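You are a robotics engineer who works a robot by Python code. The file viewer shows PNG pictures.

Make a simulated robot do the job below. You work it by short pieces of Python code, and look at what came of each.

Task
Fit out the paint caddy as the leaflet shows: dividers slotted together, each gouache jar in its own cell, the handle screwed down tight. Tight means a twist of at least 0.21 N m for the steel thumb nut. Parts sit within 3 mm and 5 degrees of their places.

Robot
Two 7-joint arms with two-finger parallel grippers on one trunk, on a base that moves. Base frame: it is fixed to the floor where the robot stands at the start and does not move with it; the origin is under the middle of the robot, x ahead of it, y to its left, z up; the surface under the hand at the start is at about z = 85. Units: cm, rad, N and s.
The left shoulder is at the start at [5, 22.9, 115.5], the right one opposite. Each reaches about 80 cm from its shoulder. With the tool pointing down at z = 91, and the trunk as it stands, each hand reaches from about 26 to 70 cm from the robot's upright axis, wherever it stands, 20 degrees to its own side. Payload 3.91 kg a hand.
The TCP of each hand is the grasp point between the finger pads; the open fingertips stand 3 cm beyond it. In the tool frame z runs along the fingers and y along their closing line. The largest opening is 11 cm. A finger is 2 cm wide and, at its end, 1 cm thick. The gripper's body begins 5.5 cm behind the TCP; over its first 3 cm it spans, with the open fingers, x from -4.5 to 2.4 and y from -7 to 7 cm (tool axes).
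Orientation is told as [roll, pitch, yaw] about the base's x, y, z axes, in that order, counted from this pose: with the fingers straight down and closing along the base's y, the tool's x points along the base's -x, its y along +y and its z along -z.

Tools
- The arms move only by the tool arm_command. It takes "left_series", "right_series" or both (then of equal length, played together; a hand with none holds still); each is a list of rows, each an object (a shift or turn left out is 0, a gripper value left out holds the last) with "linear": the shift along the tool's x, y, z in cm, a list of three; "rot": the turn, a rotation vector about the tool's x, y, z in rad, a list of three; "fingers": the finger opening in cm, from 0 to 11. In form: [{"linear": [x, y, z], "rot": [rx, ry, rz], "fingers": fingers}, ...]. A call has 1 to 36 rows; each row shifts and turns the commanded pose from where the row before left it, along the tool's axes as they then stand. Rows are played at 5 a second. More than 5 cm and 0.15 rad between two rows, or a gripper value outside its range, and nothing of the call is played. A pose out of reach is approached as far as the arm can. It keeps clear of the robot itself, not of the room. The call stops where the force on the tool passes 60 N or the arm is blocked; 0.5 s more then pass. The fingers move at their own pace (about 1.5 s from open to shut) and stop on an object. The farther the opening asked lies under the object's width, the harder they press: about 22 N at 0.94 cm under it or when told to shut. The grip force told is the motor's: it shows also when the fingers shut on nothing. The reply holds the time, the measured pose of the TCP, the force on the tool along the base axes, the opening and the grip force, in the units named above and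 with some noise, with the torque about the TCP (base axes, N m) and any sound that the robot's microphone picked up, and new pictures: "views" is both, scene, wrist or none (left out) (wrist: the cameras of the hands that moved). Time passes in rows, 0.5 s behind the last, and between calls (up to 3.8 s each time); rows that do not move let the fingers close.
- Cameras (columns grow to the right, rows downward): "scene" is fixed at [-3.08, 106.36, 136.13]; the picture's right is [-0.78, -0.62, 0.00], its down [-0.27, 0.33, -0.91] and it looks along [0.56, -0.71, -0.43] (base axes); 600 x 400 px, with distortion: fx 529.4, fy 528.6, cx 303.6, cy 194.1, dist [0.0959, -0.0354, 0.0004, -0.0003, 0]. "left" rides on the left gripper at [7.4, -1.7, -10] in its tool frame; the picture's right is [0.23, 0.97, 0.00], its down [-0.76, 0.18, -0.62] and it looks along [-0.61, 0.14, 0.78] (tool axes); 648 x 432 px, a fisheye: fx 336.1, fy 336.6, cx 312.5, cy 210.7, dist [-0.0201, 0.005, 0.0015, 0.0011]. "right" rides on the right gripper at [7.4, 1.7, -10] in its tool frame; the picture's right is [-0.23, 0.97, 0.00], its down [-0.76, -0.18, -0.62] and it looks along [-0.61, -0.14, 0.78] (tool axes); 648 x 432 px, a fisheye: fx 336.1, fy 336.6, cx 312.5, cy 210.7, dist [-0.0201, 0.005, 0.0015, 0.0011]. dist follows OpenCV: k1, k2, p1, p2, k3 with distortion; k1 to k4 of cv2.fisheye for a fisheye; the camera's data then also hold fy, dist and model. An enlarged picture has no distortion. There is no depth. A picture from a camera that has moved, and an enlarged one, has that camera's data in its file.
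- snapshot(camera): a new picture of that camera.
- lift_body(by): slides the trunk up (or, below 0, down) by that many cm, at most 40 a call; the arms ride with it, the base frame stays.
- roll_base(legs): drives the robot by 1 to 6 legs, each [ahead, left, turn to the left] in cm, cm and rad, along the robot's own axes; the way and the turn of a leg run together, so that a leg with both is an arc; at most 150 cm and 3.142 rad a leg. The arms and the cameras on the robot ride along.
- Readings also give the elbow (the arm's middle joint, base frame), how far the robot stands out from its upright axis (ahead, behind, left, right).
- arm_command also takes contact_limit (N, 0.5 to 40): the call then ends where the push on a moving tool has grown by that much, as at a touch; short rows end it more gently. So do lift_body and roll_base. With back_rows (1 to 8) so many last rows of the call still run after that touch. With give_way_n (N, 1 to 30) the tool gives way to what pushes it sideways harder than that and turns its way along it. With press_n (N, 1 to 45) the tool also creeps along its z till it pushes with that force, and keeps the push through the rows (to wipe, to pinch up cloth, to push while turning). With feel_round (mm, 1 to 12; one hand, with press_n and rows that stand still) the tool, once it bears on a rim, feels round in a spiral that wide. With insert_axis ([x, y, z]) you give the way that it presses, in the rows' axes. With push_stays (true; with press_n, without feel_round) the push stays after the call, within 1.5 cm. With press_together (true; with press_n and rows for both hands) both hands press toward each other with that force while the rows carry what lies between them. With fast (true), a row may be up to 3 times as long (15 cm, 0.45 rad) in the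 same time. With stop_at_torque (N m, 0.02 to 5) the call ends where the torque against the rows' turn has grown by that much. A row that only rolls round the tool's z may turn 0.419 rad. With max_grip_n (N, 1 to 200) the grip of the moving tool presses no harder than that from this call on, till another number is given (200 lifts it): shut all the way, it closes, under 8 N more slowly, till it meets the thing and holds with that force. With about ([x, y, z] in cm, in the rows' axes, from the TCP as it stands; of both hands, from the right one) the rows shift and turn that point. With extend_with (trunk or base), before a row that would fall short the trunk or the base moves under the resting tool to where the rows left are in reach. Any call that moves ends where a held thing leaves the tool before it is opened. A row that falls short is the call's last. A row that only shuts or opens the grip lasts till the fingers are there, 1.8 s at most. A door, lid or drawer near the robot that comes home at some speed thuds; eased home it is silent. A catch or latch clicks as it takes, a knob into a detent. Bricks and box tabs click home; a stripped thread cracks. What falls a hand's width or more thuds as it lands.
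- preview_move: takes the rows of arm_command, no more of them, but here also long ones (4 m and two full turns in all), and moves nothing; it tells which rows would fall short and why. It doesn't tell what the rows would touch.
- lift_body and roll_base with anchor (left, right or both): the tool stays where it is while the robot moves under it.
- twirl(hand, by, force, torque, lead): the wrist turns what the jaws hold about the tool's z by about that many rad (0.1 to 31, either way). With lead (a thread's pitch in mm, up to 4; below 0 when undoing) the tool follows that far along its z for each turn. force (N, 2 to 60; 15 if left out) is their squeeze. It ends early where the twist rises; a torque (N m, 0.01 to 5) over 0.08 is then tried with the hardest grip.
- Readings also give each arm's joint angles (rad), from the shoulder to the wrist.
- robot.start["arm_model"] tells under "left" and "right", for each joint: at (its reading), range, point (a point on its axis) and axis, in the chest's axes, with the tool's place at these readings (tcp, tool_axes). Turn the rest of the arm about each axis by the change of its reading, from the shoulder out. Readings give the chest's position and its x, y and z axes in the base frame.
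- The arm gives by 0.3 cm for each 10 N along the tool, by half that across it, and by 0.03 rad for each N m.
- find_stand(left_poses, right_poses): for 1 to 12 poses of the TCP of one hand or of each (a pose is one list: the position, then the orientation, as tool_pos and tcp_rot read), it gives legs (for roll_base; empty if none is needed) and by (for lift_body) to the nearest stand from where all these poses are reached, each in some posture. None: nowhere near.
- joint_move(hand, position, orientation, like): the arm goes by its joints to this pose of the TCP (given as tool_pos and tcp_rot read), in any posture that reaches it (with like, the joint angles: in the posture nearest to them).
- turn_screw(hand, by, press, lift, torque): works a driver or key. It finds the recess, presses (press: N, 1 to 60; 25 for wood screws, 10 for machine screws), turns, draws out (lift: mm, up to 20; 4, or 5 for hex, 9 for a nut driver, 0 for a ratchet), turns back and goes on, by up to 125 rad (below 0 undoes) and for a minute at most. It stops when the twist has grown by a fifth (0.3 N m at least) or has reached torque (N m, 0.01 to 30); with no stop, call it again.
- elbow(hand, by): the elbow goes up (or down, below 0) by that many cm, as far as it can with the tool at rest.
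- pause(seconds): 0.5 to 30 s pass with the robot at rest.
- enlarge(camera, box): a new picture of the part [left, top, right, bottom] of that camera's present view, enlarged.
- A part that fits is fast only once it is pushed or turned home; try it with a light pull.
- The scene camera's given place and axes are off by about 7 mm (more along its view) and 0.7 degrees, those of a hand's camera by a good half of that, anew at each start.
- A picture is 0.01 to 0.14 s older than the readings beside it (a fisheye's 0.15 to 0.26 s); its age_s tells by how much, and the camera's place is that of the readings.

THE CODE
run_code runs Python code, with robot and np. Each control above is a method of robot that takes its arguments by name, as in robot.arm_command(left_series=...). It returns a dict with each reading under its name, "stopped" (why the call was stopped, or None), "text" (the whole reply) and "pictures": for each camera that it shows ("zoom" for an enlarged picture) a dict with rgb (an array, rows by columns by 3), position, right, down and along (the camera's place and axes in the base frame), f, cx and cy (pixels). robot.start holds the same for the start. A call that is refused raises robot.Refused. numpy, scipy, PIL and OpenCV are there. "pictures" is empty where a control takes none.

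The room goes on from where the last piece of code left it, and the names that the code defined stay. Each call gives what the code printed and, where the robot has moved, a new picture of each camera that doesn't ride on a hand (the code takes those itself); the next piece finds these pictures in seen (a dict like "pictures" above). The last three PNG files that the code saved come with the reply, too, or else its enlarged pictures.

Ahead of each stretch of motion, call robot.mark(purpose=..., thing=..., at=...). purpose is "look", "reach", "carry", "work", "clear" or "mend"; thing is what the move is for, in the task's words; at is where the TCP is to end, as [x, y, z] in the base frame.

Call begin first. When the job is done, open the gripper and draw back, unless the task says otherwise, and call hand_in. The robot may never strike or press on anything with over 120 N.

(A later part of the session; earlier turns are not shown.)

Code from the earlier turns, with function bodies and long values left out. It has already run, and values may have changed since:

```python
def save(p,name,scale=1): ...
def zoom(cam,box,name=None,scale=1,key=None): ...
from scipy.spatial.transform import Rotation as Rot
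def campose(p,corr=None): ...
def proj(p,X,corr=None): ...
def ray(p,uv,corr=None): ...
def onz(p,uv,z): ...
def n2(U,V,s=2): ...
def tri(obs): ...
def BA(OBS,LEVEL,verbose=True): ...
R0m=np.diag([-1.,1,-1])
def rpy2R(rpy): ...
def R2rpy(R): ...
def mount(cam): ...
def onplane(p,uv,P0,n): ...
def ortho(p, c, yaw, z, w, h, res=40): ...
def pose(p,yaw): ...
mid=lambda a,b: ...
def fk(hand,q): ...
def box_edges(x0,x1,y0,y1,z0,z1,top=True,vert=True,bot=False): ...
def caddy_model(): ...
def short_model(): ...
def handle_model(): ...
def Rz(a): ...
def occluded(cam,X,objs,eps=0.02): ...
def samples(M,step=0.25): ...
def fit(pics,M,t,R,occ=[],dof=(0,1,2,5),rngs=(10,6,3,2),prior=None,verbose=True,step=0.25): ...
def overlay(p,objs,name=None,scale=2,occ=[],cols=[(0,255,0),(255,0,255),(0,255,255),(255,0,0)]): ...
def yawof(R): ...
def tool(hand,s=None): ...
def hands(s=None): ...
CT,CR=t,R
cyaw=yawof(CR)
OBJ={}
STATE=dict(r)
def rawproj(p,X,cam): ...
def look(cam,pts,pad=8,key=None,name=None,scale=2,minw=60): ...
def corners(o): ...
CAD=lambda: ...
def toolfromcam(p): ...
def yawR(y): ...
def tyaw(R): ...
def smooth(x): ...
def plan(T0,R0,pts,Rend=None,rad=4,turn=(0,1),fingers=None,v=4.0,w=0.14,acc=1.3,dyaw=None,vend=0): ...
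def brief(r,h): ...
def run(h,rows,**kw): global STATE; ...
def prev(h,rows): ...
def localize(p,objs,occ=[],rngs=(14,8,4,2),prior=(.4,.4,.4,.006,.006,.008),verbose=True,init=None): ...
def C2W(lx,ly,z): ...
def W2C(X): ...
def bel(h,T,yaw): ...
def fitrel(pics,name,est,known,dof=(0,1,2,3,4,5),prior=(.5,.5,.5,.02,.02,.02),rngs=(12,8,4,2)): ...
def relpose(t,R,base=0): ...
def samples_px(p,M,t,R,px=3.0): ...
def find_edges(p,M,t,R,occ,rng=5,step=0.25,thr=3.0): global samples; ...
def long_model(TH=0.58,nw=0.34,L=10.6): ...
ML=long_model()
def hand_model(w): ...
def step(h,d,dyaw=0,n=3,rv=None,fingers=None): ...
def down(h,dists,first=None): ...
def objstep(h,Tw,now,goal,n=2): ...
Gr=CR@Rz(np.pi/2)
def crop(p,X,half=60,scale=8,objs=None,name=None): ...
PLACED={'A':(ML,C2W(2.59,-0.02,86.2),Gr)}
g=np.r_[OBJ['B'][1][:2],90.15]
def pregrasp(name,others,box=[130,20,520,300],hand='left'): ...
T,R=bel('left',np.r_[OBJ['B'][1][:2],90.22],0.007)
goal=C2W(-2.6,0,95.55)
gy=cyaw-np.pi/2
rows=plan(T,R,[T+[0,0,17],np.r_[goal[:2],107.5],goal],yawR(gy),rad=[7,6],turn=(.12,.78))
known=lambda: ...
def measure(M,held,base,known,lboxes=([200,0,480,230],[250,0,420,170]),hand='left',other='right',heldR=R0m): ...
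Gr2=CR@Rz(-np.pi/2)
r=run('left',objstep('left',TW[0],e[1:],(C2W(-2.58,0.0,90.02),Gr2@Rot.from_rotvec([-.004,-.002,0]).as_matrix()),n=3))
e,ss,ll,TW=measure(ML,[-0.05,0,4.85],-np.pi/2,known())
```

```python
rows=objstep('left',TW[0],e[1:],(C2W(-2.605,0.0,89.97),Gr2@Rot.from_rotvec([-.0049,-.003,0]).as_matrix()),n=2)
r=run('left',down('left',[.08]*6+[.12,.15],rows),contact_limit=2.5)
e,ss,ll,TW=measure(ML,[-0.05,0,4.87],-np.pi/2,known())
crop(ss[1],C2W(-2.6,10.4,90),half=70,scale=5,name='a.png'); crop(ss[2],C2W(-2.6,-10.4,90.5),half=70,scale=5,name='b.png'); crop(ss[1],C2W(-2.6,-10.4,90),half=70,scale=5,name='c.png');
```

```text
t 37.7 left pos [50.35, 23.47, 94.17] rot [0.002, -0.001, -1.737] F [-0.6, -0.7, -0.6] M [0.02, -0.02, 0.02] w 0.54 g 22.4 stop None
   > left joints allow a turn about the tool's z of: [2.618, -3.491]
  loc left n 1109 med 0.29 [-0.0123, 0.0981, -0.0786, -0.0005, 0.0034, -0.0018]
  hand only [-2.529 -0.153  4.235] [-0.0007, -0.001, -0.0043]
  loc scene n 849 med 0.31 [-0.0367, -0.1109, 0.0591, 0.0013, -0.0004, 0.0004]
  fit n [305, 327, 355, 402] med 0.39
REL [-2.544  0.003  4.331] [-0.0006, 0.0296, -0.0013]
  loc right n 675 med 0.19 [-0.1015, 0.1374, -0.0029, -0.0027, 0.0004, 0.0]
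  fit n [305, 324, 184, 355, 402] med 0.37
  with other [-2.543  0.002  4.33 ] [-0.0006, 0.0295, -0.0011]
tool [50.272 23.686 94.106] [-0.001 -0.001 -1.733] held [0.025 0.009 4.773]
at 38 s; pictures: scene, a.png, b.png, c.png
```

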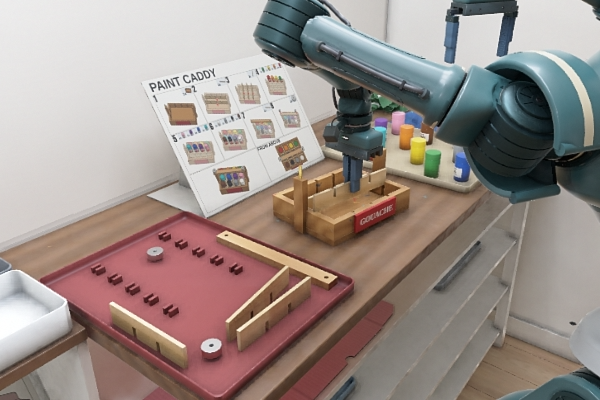

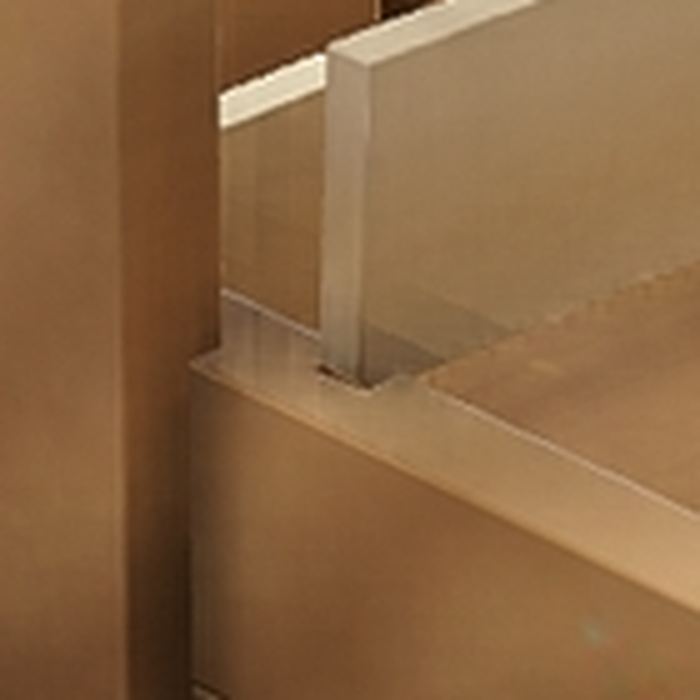

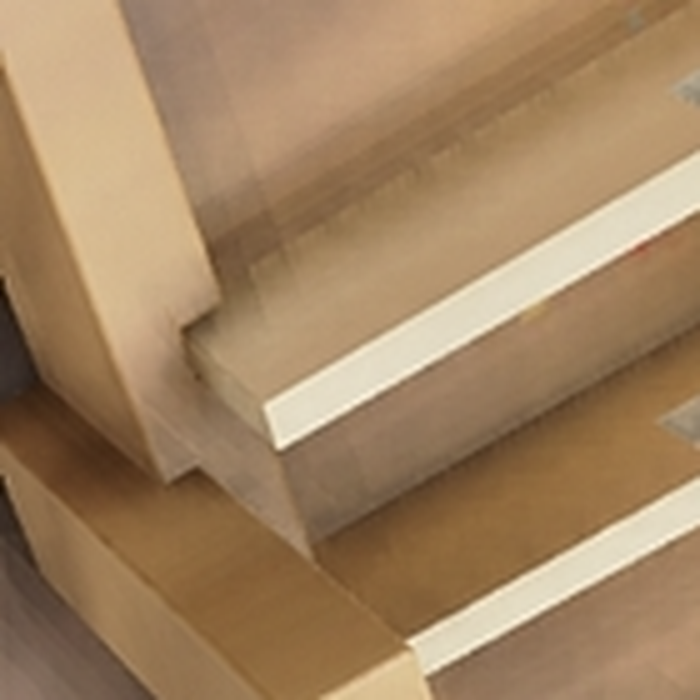

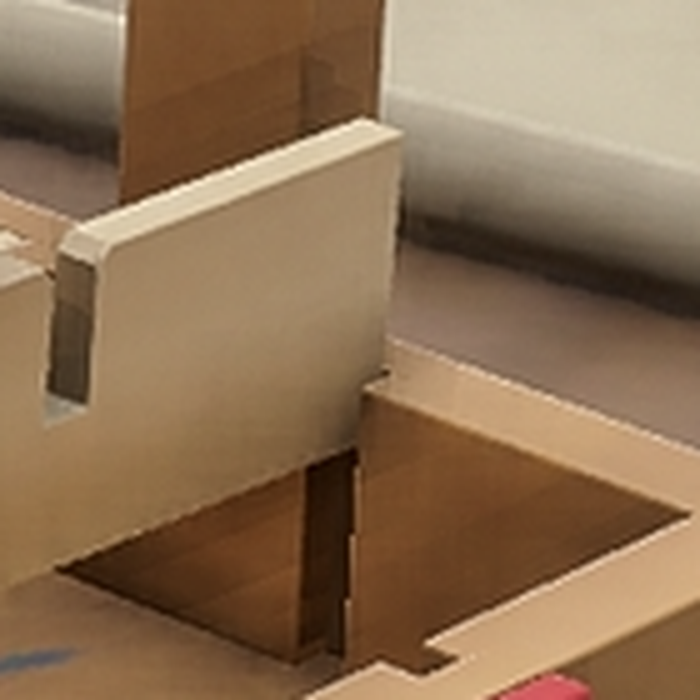

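```python
robot.mark(purpose='work',thing='long divider',at=C2W(-2.6,0,91.0).tolist())
d0=CR@[-0.05,0,0]
rows=step('left',d0,0,n=1)+objstep('left',TW[0]+d0,(e[1]+d0,e[2]),(C2W(-2.61,0.0,89.0),Gr2@Rot.from_rotvec([0,0.002,0]).as_matrix()),n=3)
r=run('left',down('left',[.2,.3],rows),contact_limit=4)
heldR=R0m@Rot.from_rotvec([0,0.03,0]).as_matrix()
e,ss,ll,TW=measure(ML,[0.02,0,4.8],-np.pi/2,known(),heldR=heldR,other=None)
if abs(relpose(e[1],e[2],-np.pi/2)[1][1])<0.012 and r['stopped'] is None:
    h=e[1][2]-86.2
    r=run('left',down('left',[(h-.5)/4]*4+[.2,.15,.1,.1,.1,.1,.1]),contact_limit=7)
    e,ss,ll,TW=measure(ML,[0.02,0,4.8],-np.pi/2,known(),heldR=heldR,other=None)
save(ss[0],'a.png',2)
```

```text
t 39.3 left pos [50.27, 23.63, 93.76] rot [0.002, -0.024, -1.734] F [1.3, -0.1, -1.0] M [0.0, -0.05, 0.02] w 0.54 g 22.0 stop stopped in row 6 (left hand): the force on the tool changed by as much as was asked; the commanded pose now lies on the row's line, as far along as the tool got
   > left joints allow a turn about the tool's z of: [2.618, -3.491]
   > stopped in row 6 (left hand): the force on the tool changed by as much as was asked; the commanded pose now lies on the row's line, as far along as the tool got
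  loc left n 1087 med 0.3 [0.0056, 0.1527, -0.1222, -0.0002, 0.0036, 0.0001]
  hand only [-2.627  0.014  3.972] [-0.0022, 0.0055, -0.001]
  loc scene n 873 med 0.32 [-0.0496, -0.1233, 0.0683, 0.0014, -0.0004, 0.0005]
  fit n [303, 323, 361, 402] med 0.38
REL [-2.634  0.023  4.007] [-0.0022, 0.0059, -0.0012]
tool [50.212 23.827 93.772] [-0.002 -0.024 -1.731] held [0.027 0.008 4.765]
at 39 s; pictures: scene, a.png
```

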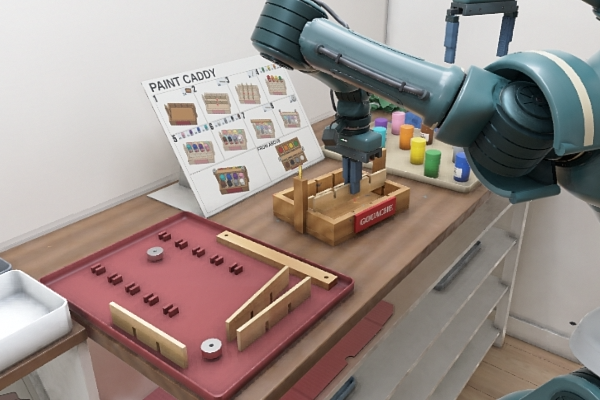

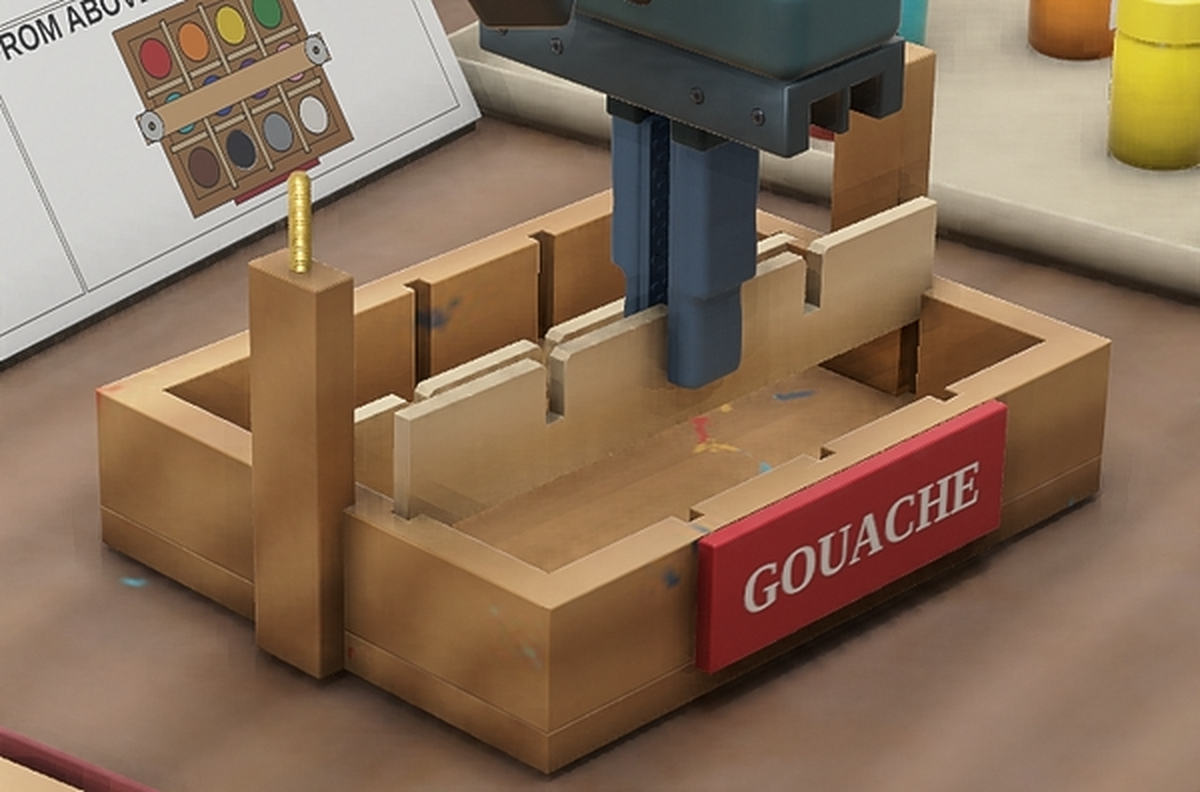

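```python
h=e[1][2]-86.2
r=run('left',down('left',[(h-.8)/4]*4+[.2,.15,.1,.1,.1,.1,.1],step('left',CR@[0.04,-0.02,-0.3],n=1)),contact_limit=8)
e,ss,ll,TW=measure(ML,[0.02,0,4.77],-np.pi/2,known(),heldR=heldR,other=None)
save(ss[0],'a.png',2)
```

```text
t 42.5 left pos [50.31, 23.44, 90.89] rot [0.002, -0.026, -1.735] F [0.7, 0.2, 0.7] M [-0.06, 0.01, 0.01] w 0.54 g 22.1 stop stopped in row 12 (left hand): the force on the tool changed by as much as was asked; the commanded pose now lies on the row's line, as far along as the tool got
   > left joints allow a turn about the tool's z of: [2.618, -3.316]
   > stopped in row 12 (left hand): the force on the tool changed by as much as was asked; the commanded pose now lies on the row's line, as far along as the tool got
  loc left n 866 med 0.35 [0.0239, 0.0807, -0.102, -0.0012, 0.005, -0.0028]
  hand only [-2.577 -0.012  1.211] [-0.0037, 0.0027, -0.0025]
  loc scene n 869 med 0.3 [-0.0587, -0.1275, 0.0998, 0.0017, -0.0003, 0.0006]
  fit n [186, 196, 340, 357] med 0.43
REL [-2.576 -0.034  1.172] [-0.0037, 0.0002, -0.0038]
tool [50.266 23.789 90.981] [-0.004 -0.027 -1.732] held [0.014 0.014 4.809]
at 43 s; pictures: scene, a.png
```

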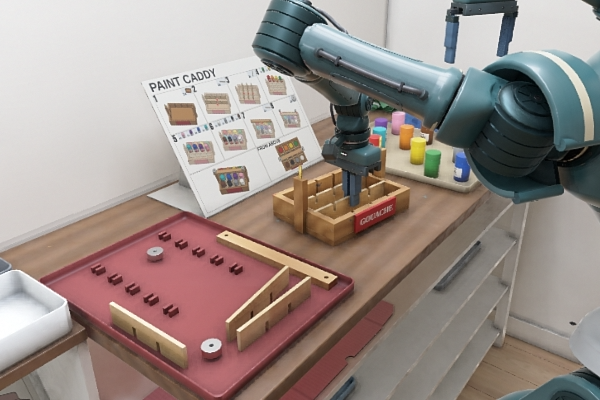

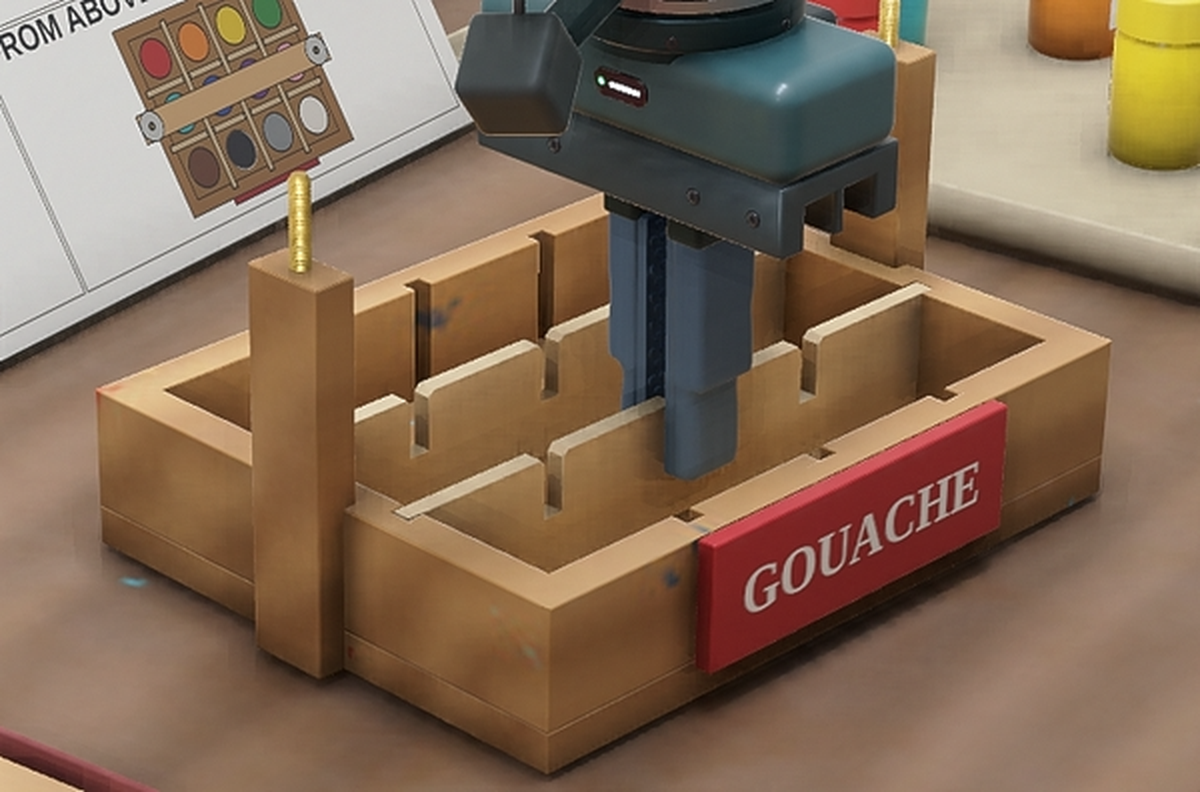

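```python
PLACED['B']=(ML,C2W(-2.59,-0.01,86.19),Gr2); del OBJ['B']
def short_model(TH=0.58,nw=0.34,L=8.0):
    h=TH/2; xs=[-L,-2.6-nw,-2.6+nw,2.6-nw,2.6+nw,L]; E=[];B=[(-L,L,-h,h,1.8,3.6)]
    for i in range(0,6,2):
        a,b=xs[i],xs[i+1]; B.append((a,b,-h,h,0.2,3.6)); B.append((a+.2,b-.2,-h,h,0,3.6))
        for s in (h,-h): E.append(((a+.3,s,0),(b-.3,s,0)))
    for s in (h,-h):
        E.append(((-L,s,3.6),(0,s,3.6))); E.append(((0,s,3.6),(L,s,3.6)))
        for x in xs[1:-1]: E.append(((x,s,.3),(x,s,1.75)))
        for x in (-L,L): E.append(((x,s,.4),(x,s,3.6)))
        for x in (-2.6,2.6): E.append(((x-nw+.05,s,1.8),(x+nw-.05,s,1.8)))
    for x in (-L,L): E.append(((x,-h+.05,3.6),(x,h-.05,3.6)))
    return dict(E=np.array(E,float),B=np.array(B,float))
MS=short_model()
for k in 'CDE': OBJ[k]=(MS,)+OBJ[k][1:]
robot.mark(purpose='clear',thing='long divider',at=(TW[0]+[0,0,3]).tolist())
r=run('left',[{'fingers':2.8}])
T,R=bel('left',TW[0],tyaw(TW[1]))
g=np.r_[(OBJ['C'][1]-4.6*OBJ['C'][2][:,0])[:2],90.0]; gy=yawof(OBJ['C'][2])-np.pi
rows=plan(T,R,[np.r_[T[:2],104.5],np.r_[g[:2],101.5],g],yawR(gy),rad=[5,6],turn=(.14,.8))
prev('left',rows)
robot.mark(purpose='reach',thing='short divider',at=g.tolist())
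r=run('left',rows); print(g,gy,STATE['left_elbow'],STATE['left_joint angles'])
def pregrasp(name,others,box=[130,20,520,300],hand='left'):
    a=zoom(hand,box); a['hands']=hands()
    localize(a,[OBJ[name]]+others,rngs=(16,10,6,3,2),prior=(.4,.4,.3,.002,.002,.008))
    overlay(a,[OBJ[name]]+others,'a.png',1.5)
    Tw,Rw=toolfromcam(a); print('tool in world',Tw,R2rpy(Rw)); print(name,'in tool',Rw.T@(OBJ[name][1]-Tw),'yaw diff',yawof(OBJ[name][2])-tyaw(Rw)); return Tw,Rw
TW=pregrasp('C',[OBJ[k] for k in 'DH'])
look('scene',np.vstack([corners(OBJ['C']),corners(OBJ['D'])]),name='b.png',scale=1.5);
```

```text
t 43.3 left pos [50.31, 23.45, 90.88] rot [0.002, -0.026, -1.735] F [0.06, 0.27, 0.31] M [0.01, 0.0, -0.04] w 2.86 g 0.1 stop None
   > left joints allow a turn about the tool's z of: [2.618, -3.316]
17 rows; every row is in reach
t 47.2 left pos [39.98, 54.14, 89.73] rot [-0.001, -0.003, -1.564] F [0.3, 1.0, -0.2] M [0.01, -0.01, 0.03] w 2.86 g 0.1 stop None
   > left joints allow a turn about the tool's z of: [2.094, -4.014]
[40.092 54.273 90.   ] -1.5602724686072234 [14.72, 69.93, 103.71] [-0.976, 0.852, 1.007, 2.313, 1.229, -1.758, -0.937]
  loc left n 912 med 0.27 [-0.1497, 0.0852, 0.0902, -0.0027, 0.0, -0.0002]
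tool in world [39.822 54.386 89.952] [-0.001 -0.003 -1.56 ]
C in tool [4.5   0.275 4.74 ] yaw diff 3.1412043226888207
at 47 s; pictures: scene, a.png, b.png
```

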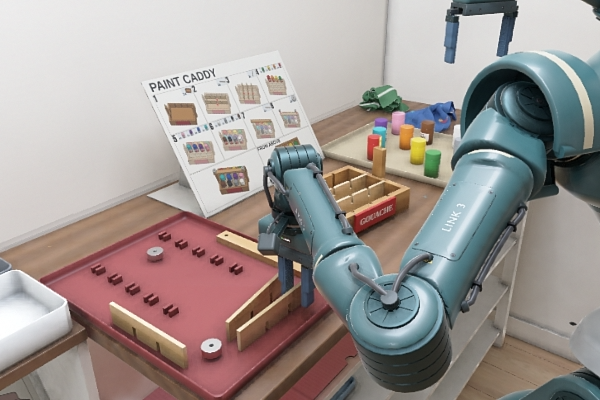

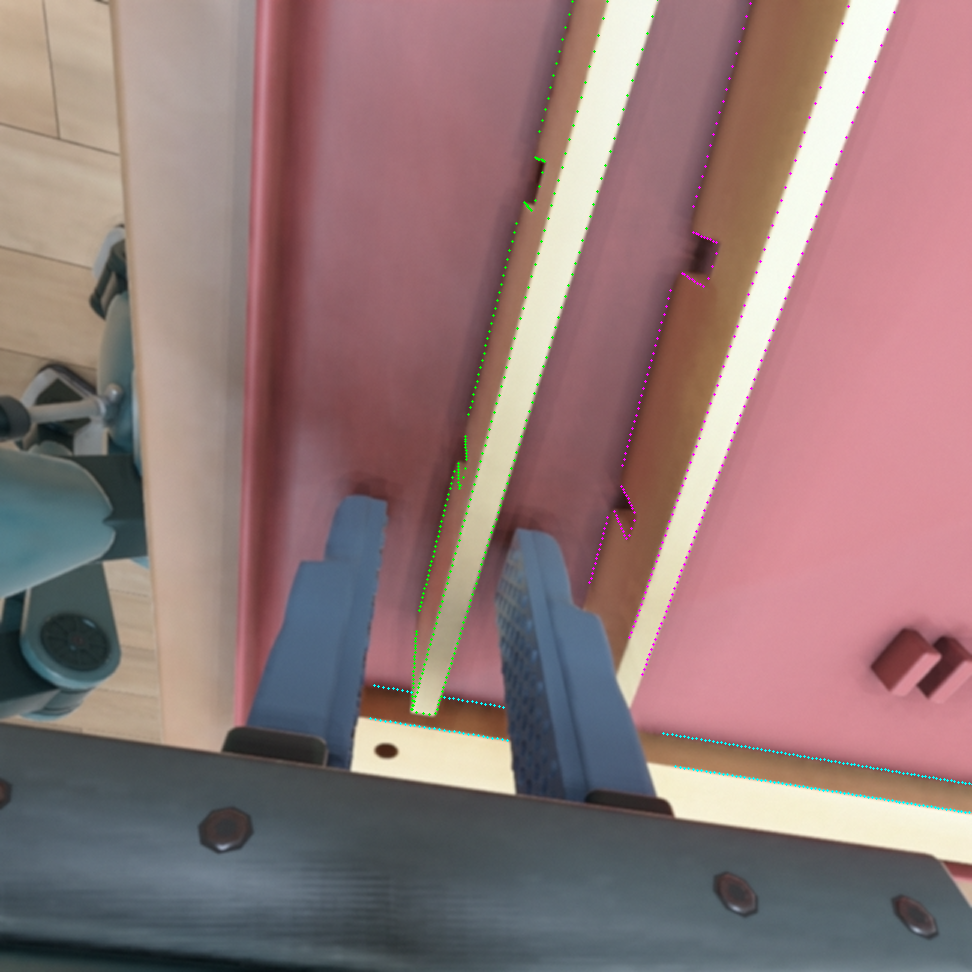

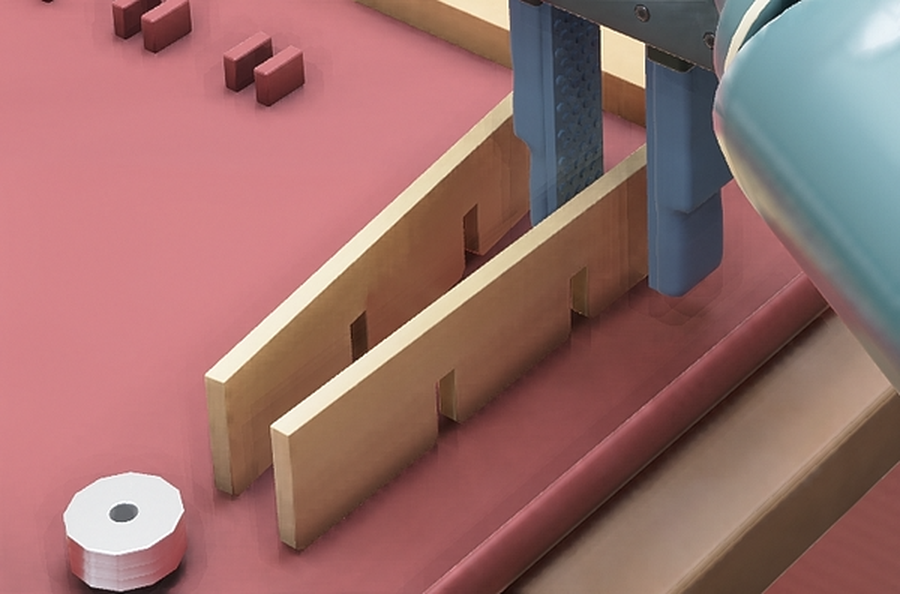

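```python
rows=step('left',[0.27,-0.08,0.1],0,n=2,fingers=1.6)+[{'fingers':0.0}]
r=run('left',rows)
T,R=bel('left',[40.09,54.3,90.05],-1.56)
goal=C2W(4.57,-5.2,95.5); gy=cyaw
rows=plan(T,R,[T+[0,0,17],np.r_[goal[:2],107],goal],yawR(gy),rad=[7,6],turn=(.12,.78))
prev('left',rows)
robot.mark(purpose='carry',thing='short divider',at=goal.tolist())
r=run('left',rows); print(r['left_joint angles'],r['left_elbow'],goal,gy)
del OBJ['C']
e,ss,ll,TW=measure(MS,[4.57,0,4.85],0,known())
overlay(ss[0],[e]+known(),'a.png'); overlay(ll[0],[e]+known(),'b.png',1.5); overlay(ss[2],[e]+known(),'c.png',1.5);
```

```text
t 48.2 left pos [40.28, 53.9, 89.91] rot [-0.001, -0.003, -1.562] F [-0.1, 0.0, 0.3] M [-0.01, -0.01, 0.02] w 0.51 g 22.5 stop None
   > left joints allow a turn about the tool's z of: [2.094, -4.014]
20 rows; every row is in reach
t 52.5 left pos [56.75, 17.08, 95.42] rot [0.007, -0.001, -0.158] F [-0.1, 0.3, 0.7] M [-0.03, -0.02, 0.0] w 0.51 g 22.0 stop None
   > left joints allow a turn about the tool's z of: [4.014, -1.92]
[-1.169, 2.534, 0.904, 1.492, 1.953, -1.199, 1.07] [45.56, 42.97, 124.71] [56.496 17.455 95.5  ] -0.15674023943970405
  loc left n 1452 med 0.28 [0.247, -0.0302, 0.6844, -0.001, 0.0027, 0.0017]
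  hand only [ 0.215 -5.387  6.425] [0.0057, 0.0029, 0.0037]
  loc scene n 1176 med 0.3 [-0.0314, -0.1394, 0.0117, 0.0012, -0.0008, 0.0005]
  fit n [133, 141, 337, 354] med 0.23
REL [ 0.129 -5.414  6.6  ] [0.0057, 0.0036, 0.0034]
  loc right n 1389 med 0.25 [-0.1275, 0.1304, 0.1007, -0.0021, 0.0013, -0.0007]
  fit n [131, 137, 68, 337, 356] med 0.25
  with other [ 0.13  -5.415  6.611] [0.0057, 0.0093, 0.0043]
tool [56.685 17.193 96.263] [ 0.006  0.003 -0.153] held [4.655 0.009 4.676]
at 53 s; pictures: scene, a.png, b.png, c.png
```

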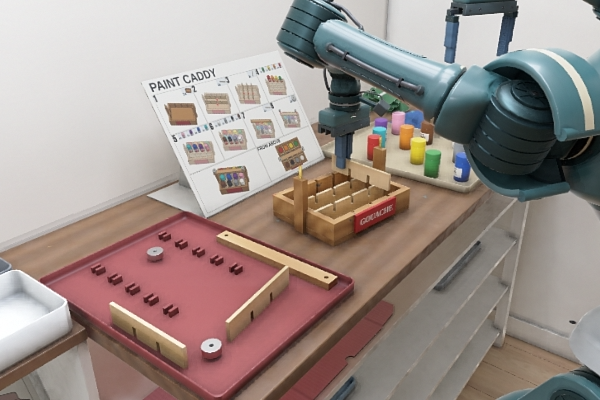

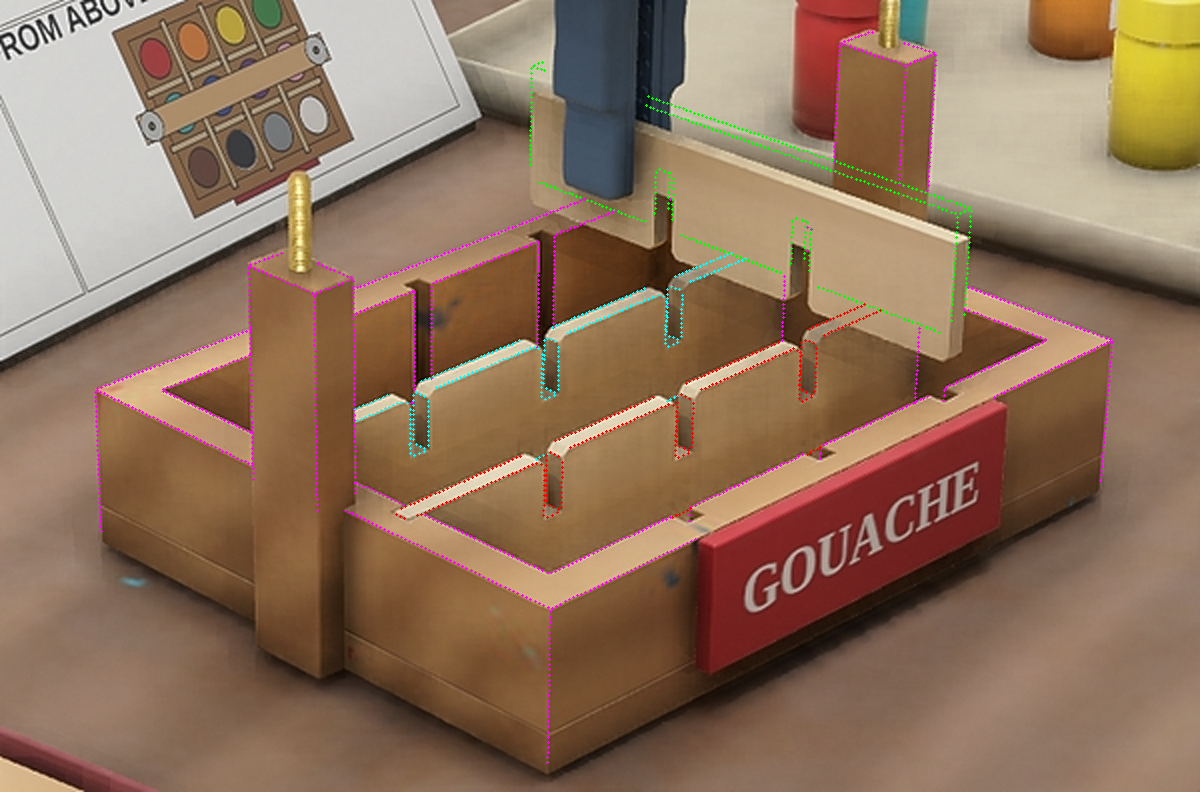

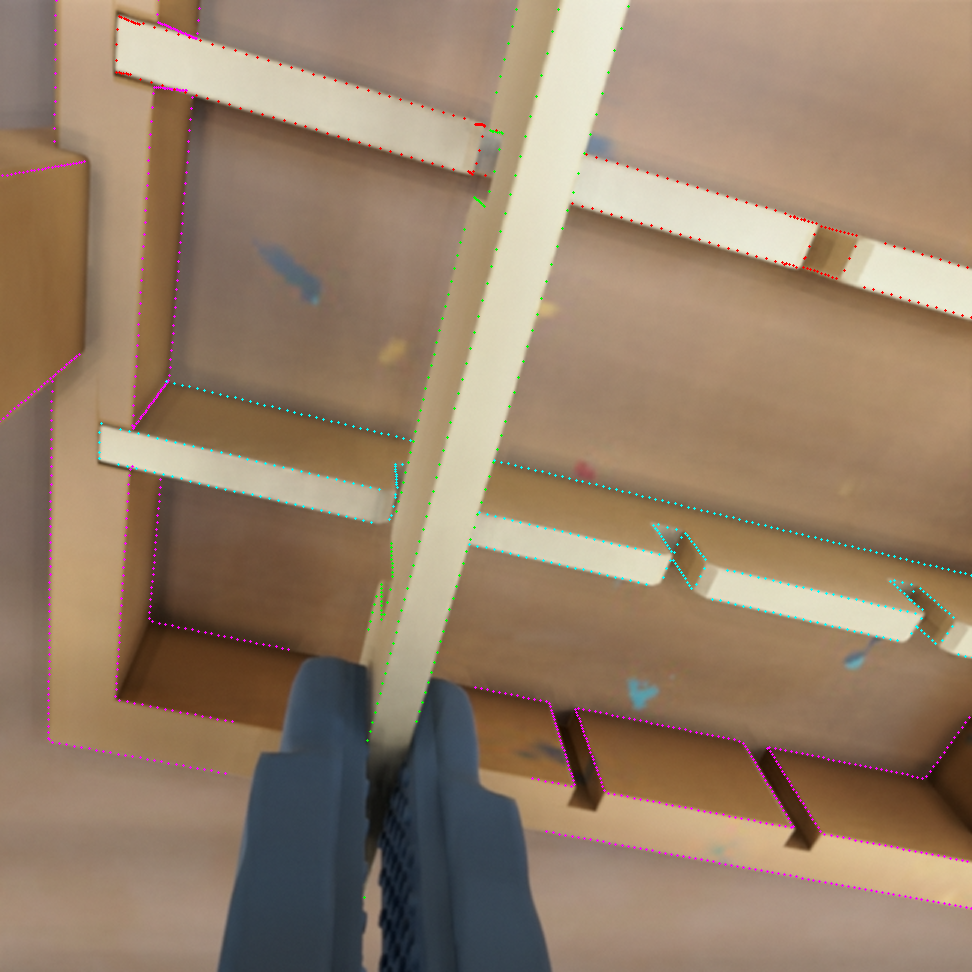

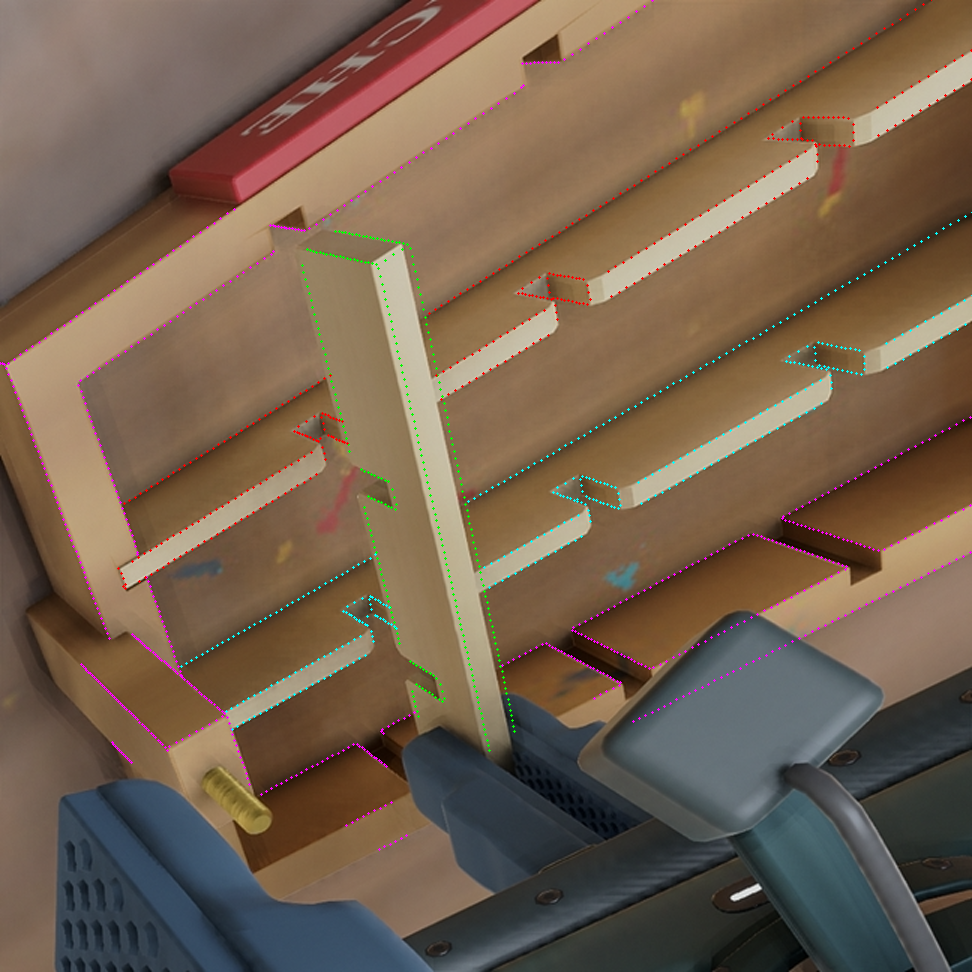

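```python
def settle(h='left',s=0.5):
    global STATE
    r=robot.pause(seconds=s); STATE=dict(r); brief(r,h); return r
print([p['age_s'] for p in ll+ss])
settle()
e,ss,ll,TW=measure(MS,[4.57,0,4.85],0,known())
overlay(ss[0],[e]+known(),'a.png'); overlay(ss[2],[e]+known(),'c.png',1.5);
```

```text
[0.244, 0.244, 0.09, 0.09, 0.192]
t 53.0 left pos [56.75, 17.06, 95.43] rot [0.007, -0.001, -0.158] F [-0.12, -0.25, -0.71] M [0.02, 0.01, 0.01] w 0.51 g 21.9 stop None
  loc left n 1481 med 0.29 [0.167, 0.0694, -0.1297, -0.0009, 0.002, -0.0001]
  hand only [ 0.135 -5.314  5.631] [0.0057, 0.0028, 0.002]
  loc scene n 1173 med 0.3 [-0.0297, -0.1445, 0.0049, 0.0012, -0.0008, 0.0005]
  fit n [267, 288, 348, 372] med 0.26
REL [ 0.053 -5.334  5.76 ] [0.0057, 0.001, 0.0013]
  loc right n 1369 med 0.25 [-0.1255, 0.1274, 0.0969, -0.0024, 0.001, -0.0009]
  fit n [267, 288, 351, 348, 373] med 0.28
  with other [ 0.066 -5.334  5.753] [0.0057, 0.0009, 0.002]
tool [56.617 17.27  95.47 ] [ 0.006  0.003 -0.154] held [4.653 0.014 4.721]
at 53 s; pictures: scene, a.png, c.png
```

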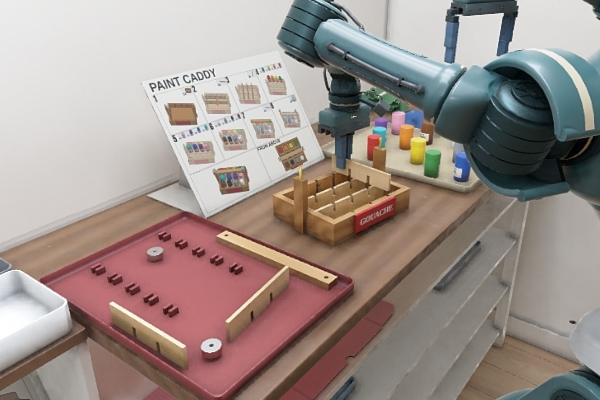

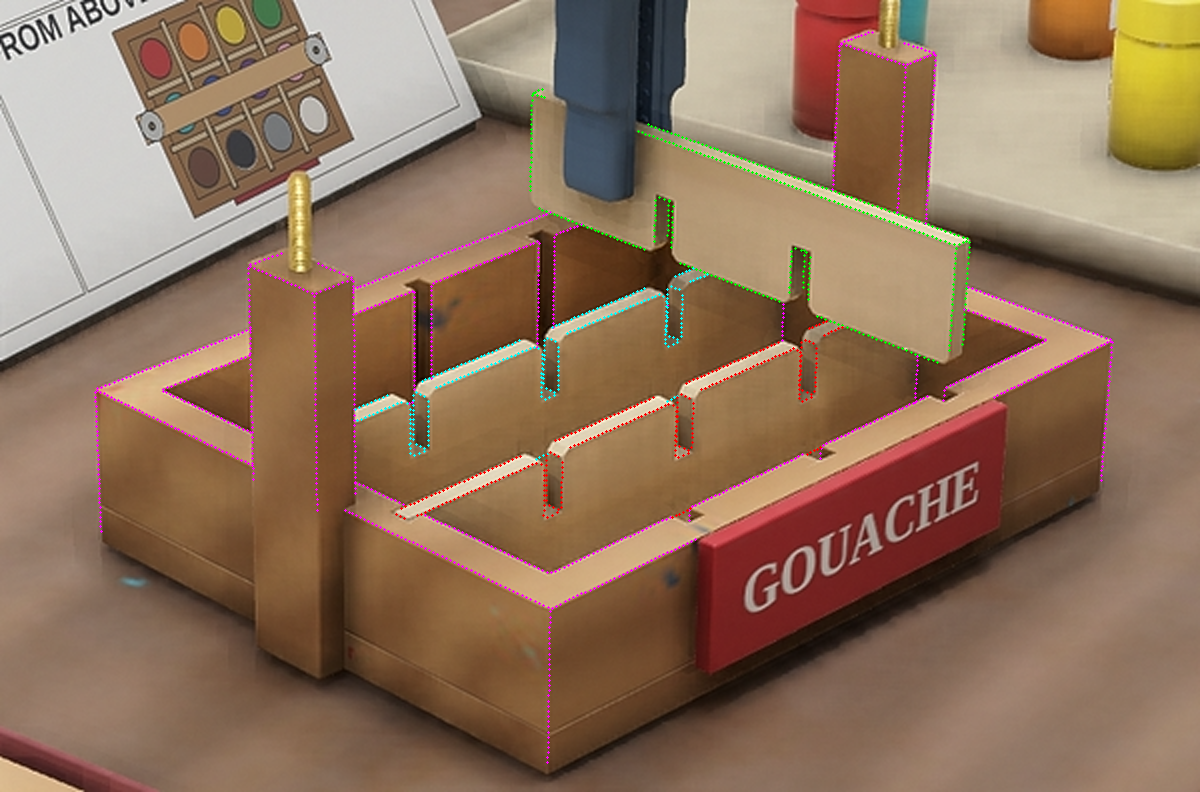

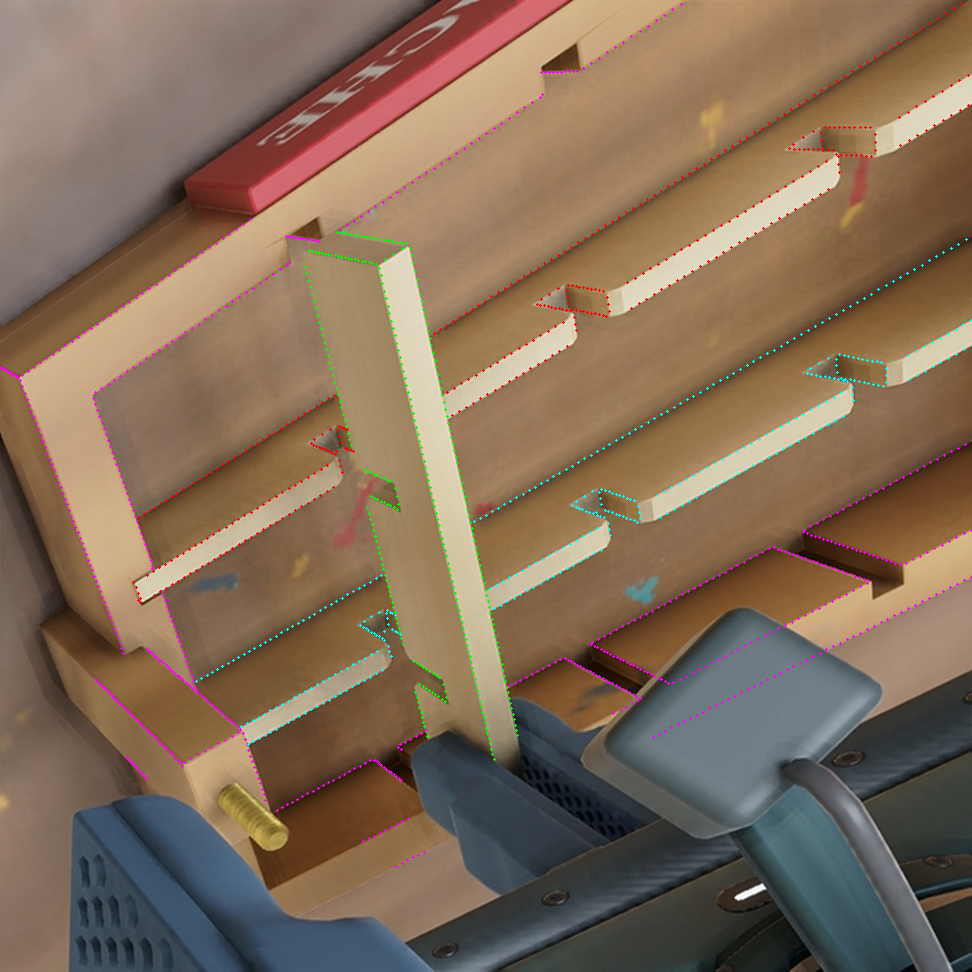

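```python
r=run('left',objstep('left',TW[0],e[1:],(C2W(0,-5.2,90.02),CR),n=3)); settle()
e,ss,ll,TW=measure(MS,[4.65,0,4.72],0,known())
crop(ss[2],C2W(-7.7,-5.2,90.3),half=70,scale=6,name='a.png'); crop(ss[1],C2W(-7.7,-5.2,90),half=70,scale=6,name='b.png');
```

```text
t 54.1 left pos [56.64, 17.21, 94.68] rot [-0.006, -0.001, -0.158] F [0.1, -0.7, -0.2] M [-0.05, -0.01, -0.05] w 0.51 g 22.5 stop None
   > left joints allow a turn about the tool's z of: [4.014, -1.92]
t 54.6 left pos [56.63, 17.19, 94.65] rot [-0.006, -0.001, -0.158] F [-0.32, 0.27, -0.42] M [-0.03, 0.02, 0.01] w 0.51 g 21.9 stop None
  loc left n 1548 med 0.31 [0.1375, 0.0267, -0.0373, 0.0003, -0.0018, 0.0001]
  hand only [-0.02  -5.348  4.987] [-0.0068, 0.0003, 0.0024]
  loc scene n 1151 med 0.31 [-0.03, -0.152, 0.0189, 0.0013, -0.0007, 0.0005]
  fit n [264, 288, 350, 369] med 0.28
REL [-0.028 -5.346  4.973] [-0.0068, -0.0002, 0.0022]
  loc right n 1311 med 0.25 [-0.1286, 0.1172, 0.0895, -0.002, 0.001, -0.0009]
  fit n [265, 288, 347, 347, 368] med 0.26
  with other [-0.016 -5.346  4.971] [-0.0068, 0.0002, 0.0025]
tool [56.533 17.334 94.707] [-0.007  0.    -0.154] held [4.652 0.014 4.734]
at 55 s; pictures: scene, a.png, b.png
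```

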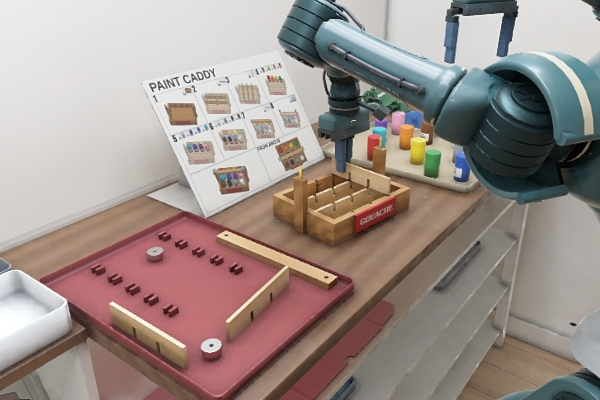

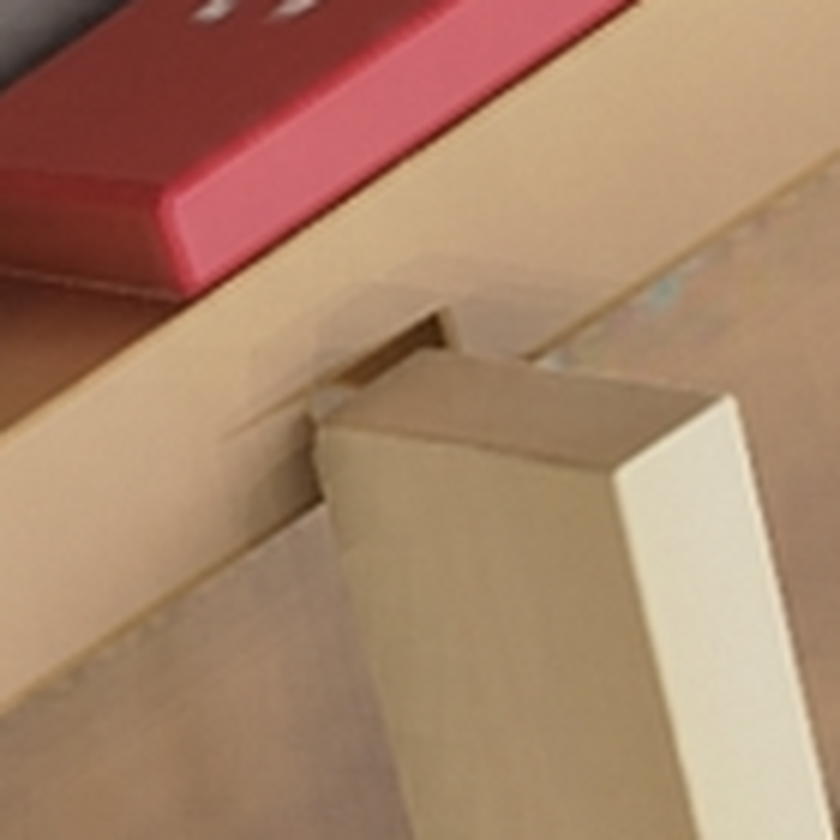

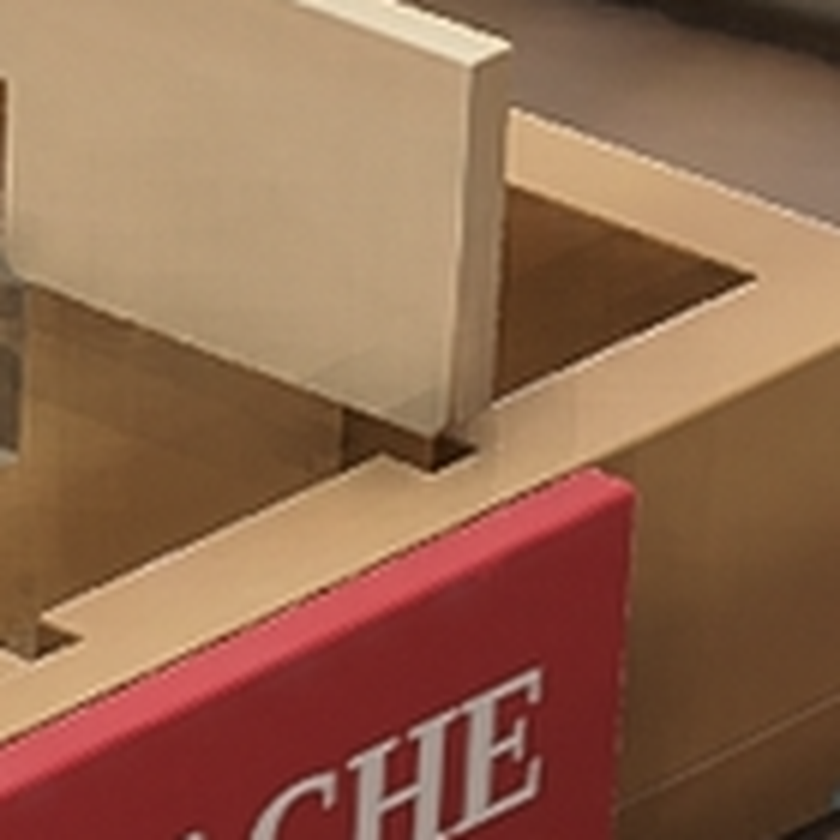

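```python
r=run('left',step('left',CR@[0.02,0.145,-0.07],0,n=2)); settle()
e,ss,ll,TW=measure(MS,[4.65,0,4.72],0,known())
```

```text
t 55.2 left pos [56.82, 17.32, 94.65] rot [-0.006, -0.001, -0.158] F [0.5, -0.2, 0.0] M [-0.02, 0.03, -0.02] w 0.51 g 22.3 stop None
   > left joints allow a turn about the tool's z of: [4.014, -1.92]
t 55.7 left pos [56.82, 17.32, 94.68] rot [-0.006, -0.001, -0.158] F [-0.43, 0.1, -0.37] M [-0.01, 0.01, -0.02] w 0.51 g 21.7 stop None
  loc left n 1556 med 0.33 [0.1116, -0.0107, -0.042, -0.0029, -0.0019, 0.0013]
  hand only [ 0.002 -5.18   4.863] [-0.0068, 0.0, 0.0028]
  loc scene n 1150 med 0.31 [-0.0347, -0.1513, 0.0257, 0.0014, -0.0007, 0.0005]
  fit n [268, 284, 351, 370] med 0.25
REL [ 0.003 -5.18   4.868] [-0.0068, -0.0003, 0.0028]
  loc right n 1314 med 0.27 [-0.1252, 0.1313, 0.0885, -0.0023, 0.0011, -0.001]
  fit n [268, 283, 354, 350, 370] med 0.24
  with other [ 0.009 -5.18   4.865] [-0.0068, 0.0003, 0.0029]
tool [56.579 17.499 94.584] [-0.007  0.    -0.154] held [4.642 0.011 4.716]
at 56 s; pictures: scene, 274_zoom.png, 276_zoom.png, 278_zoom.png
```

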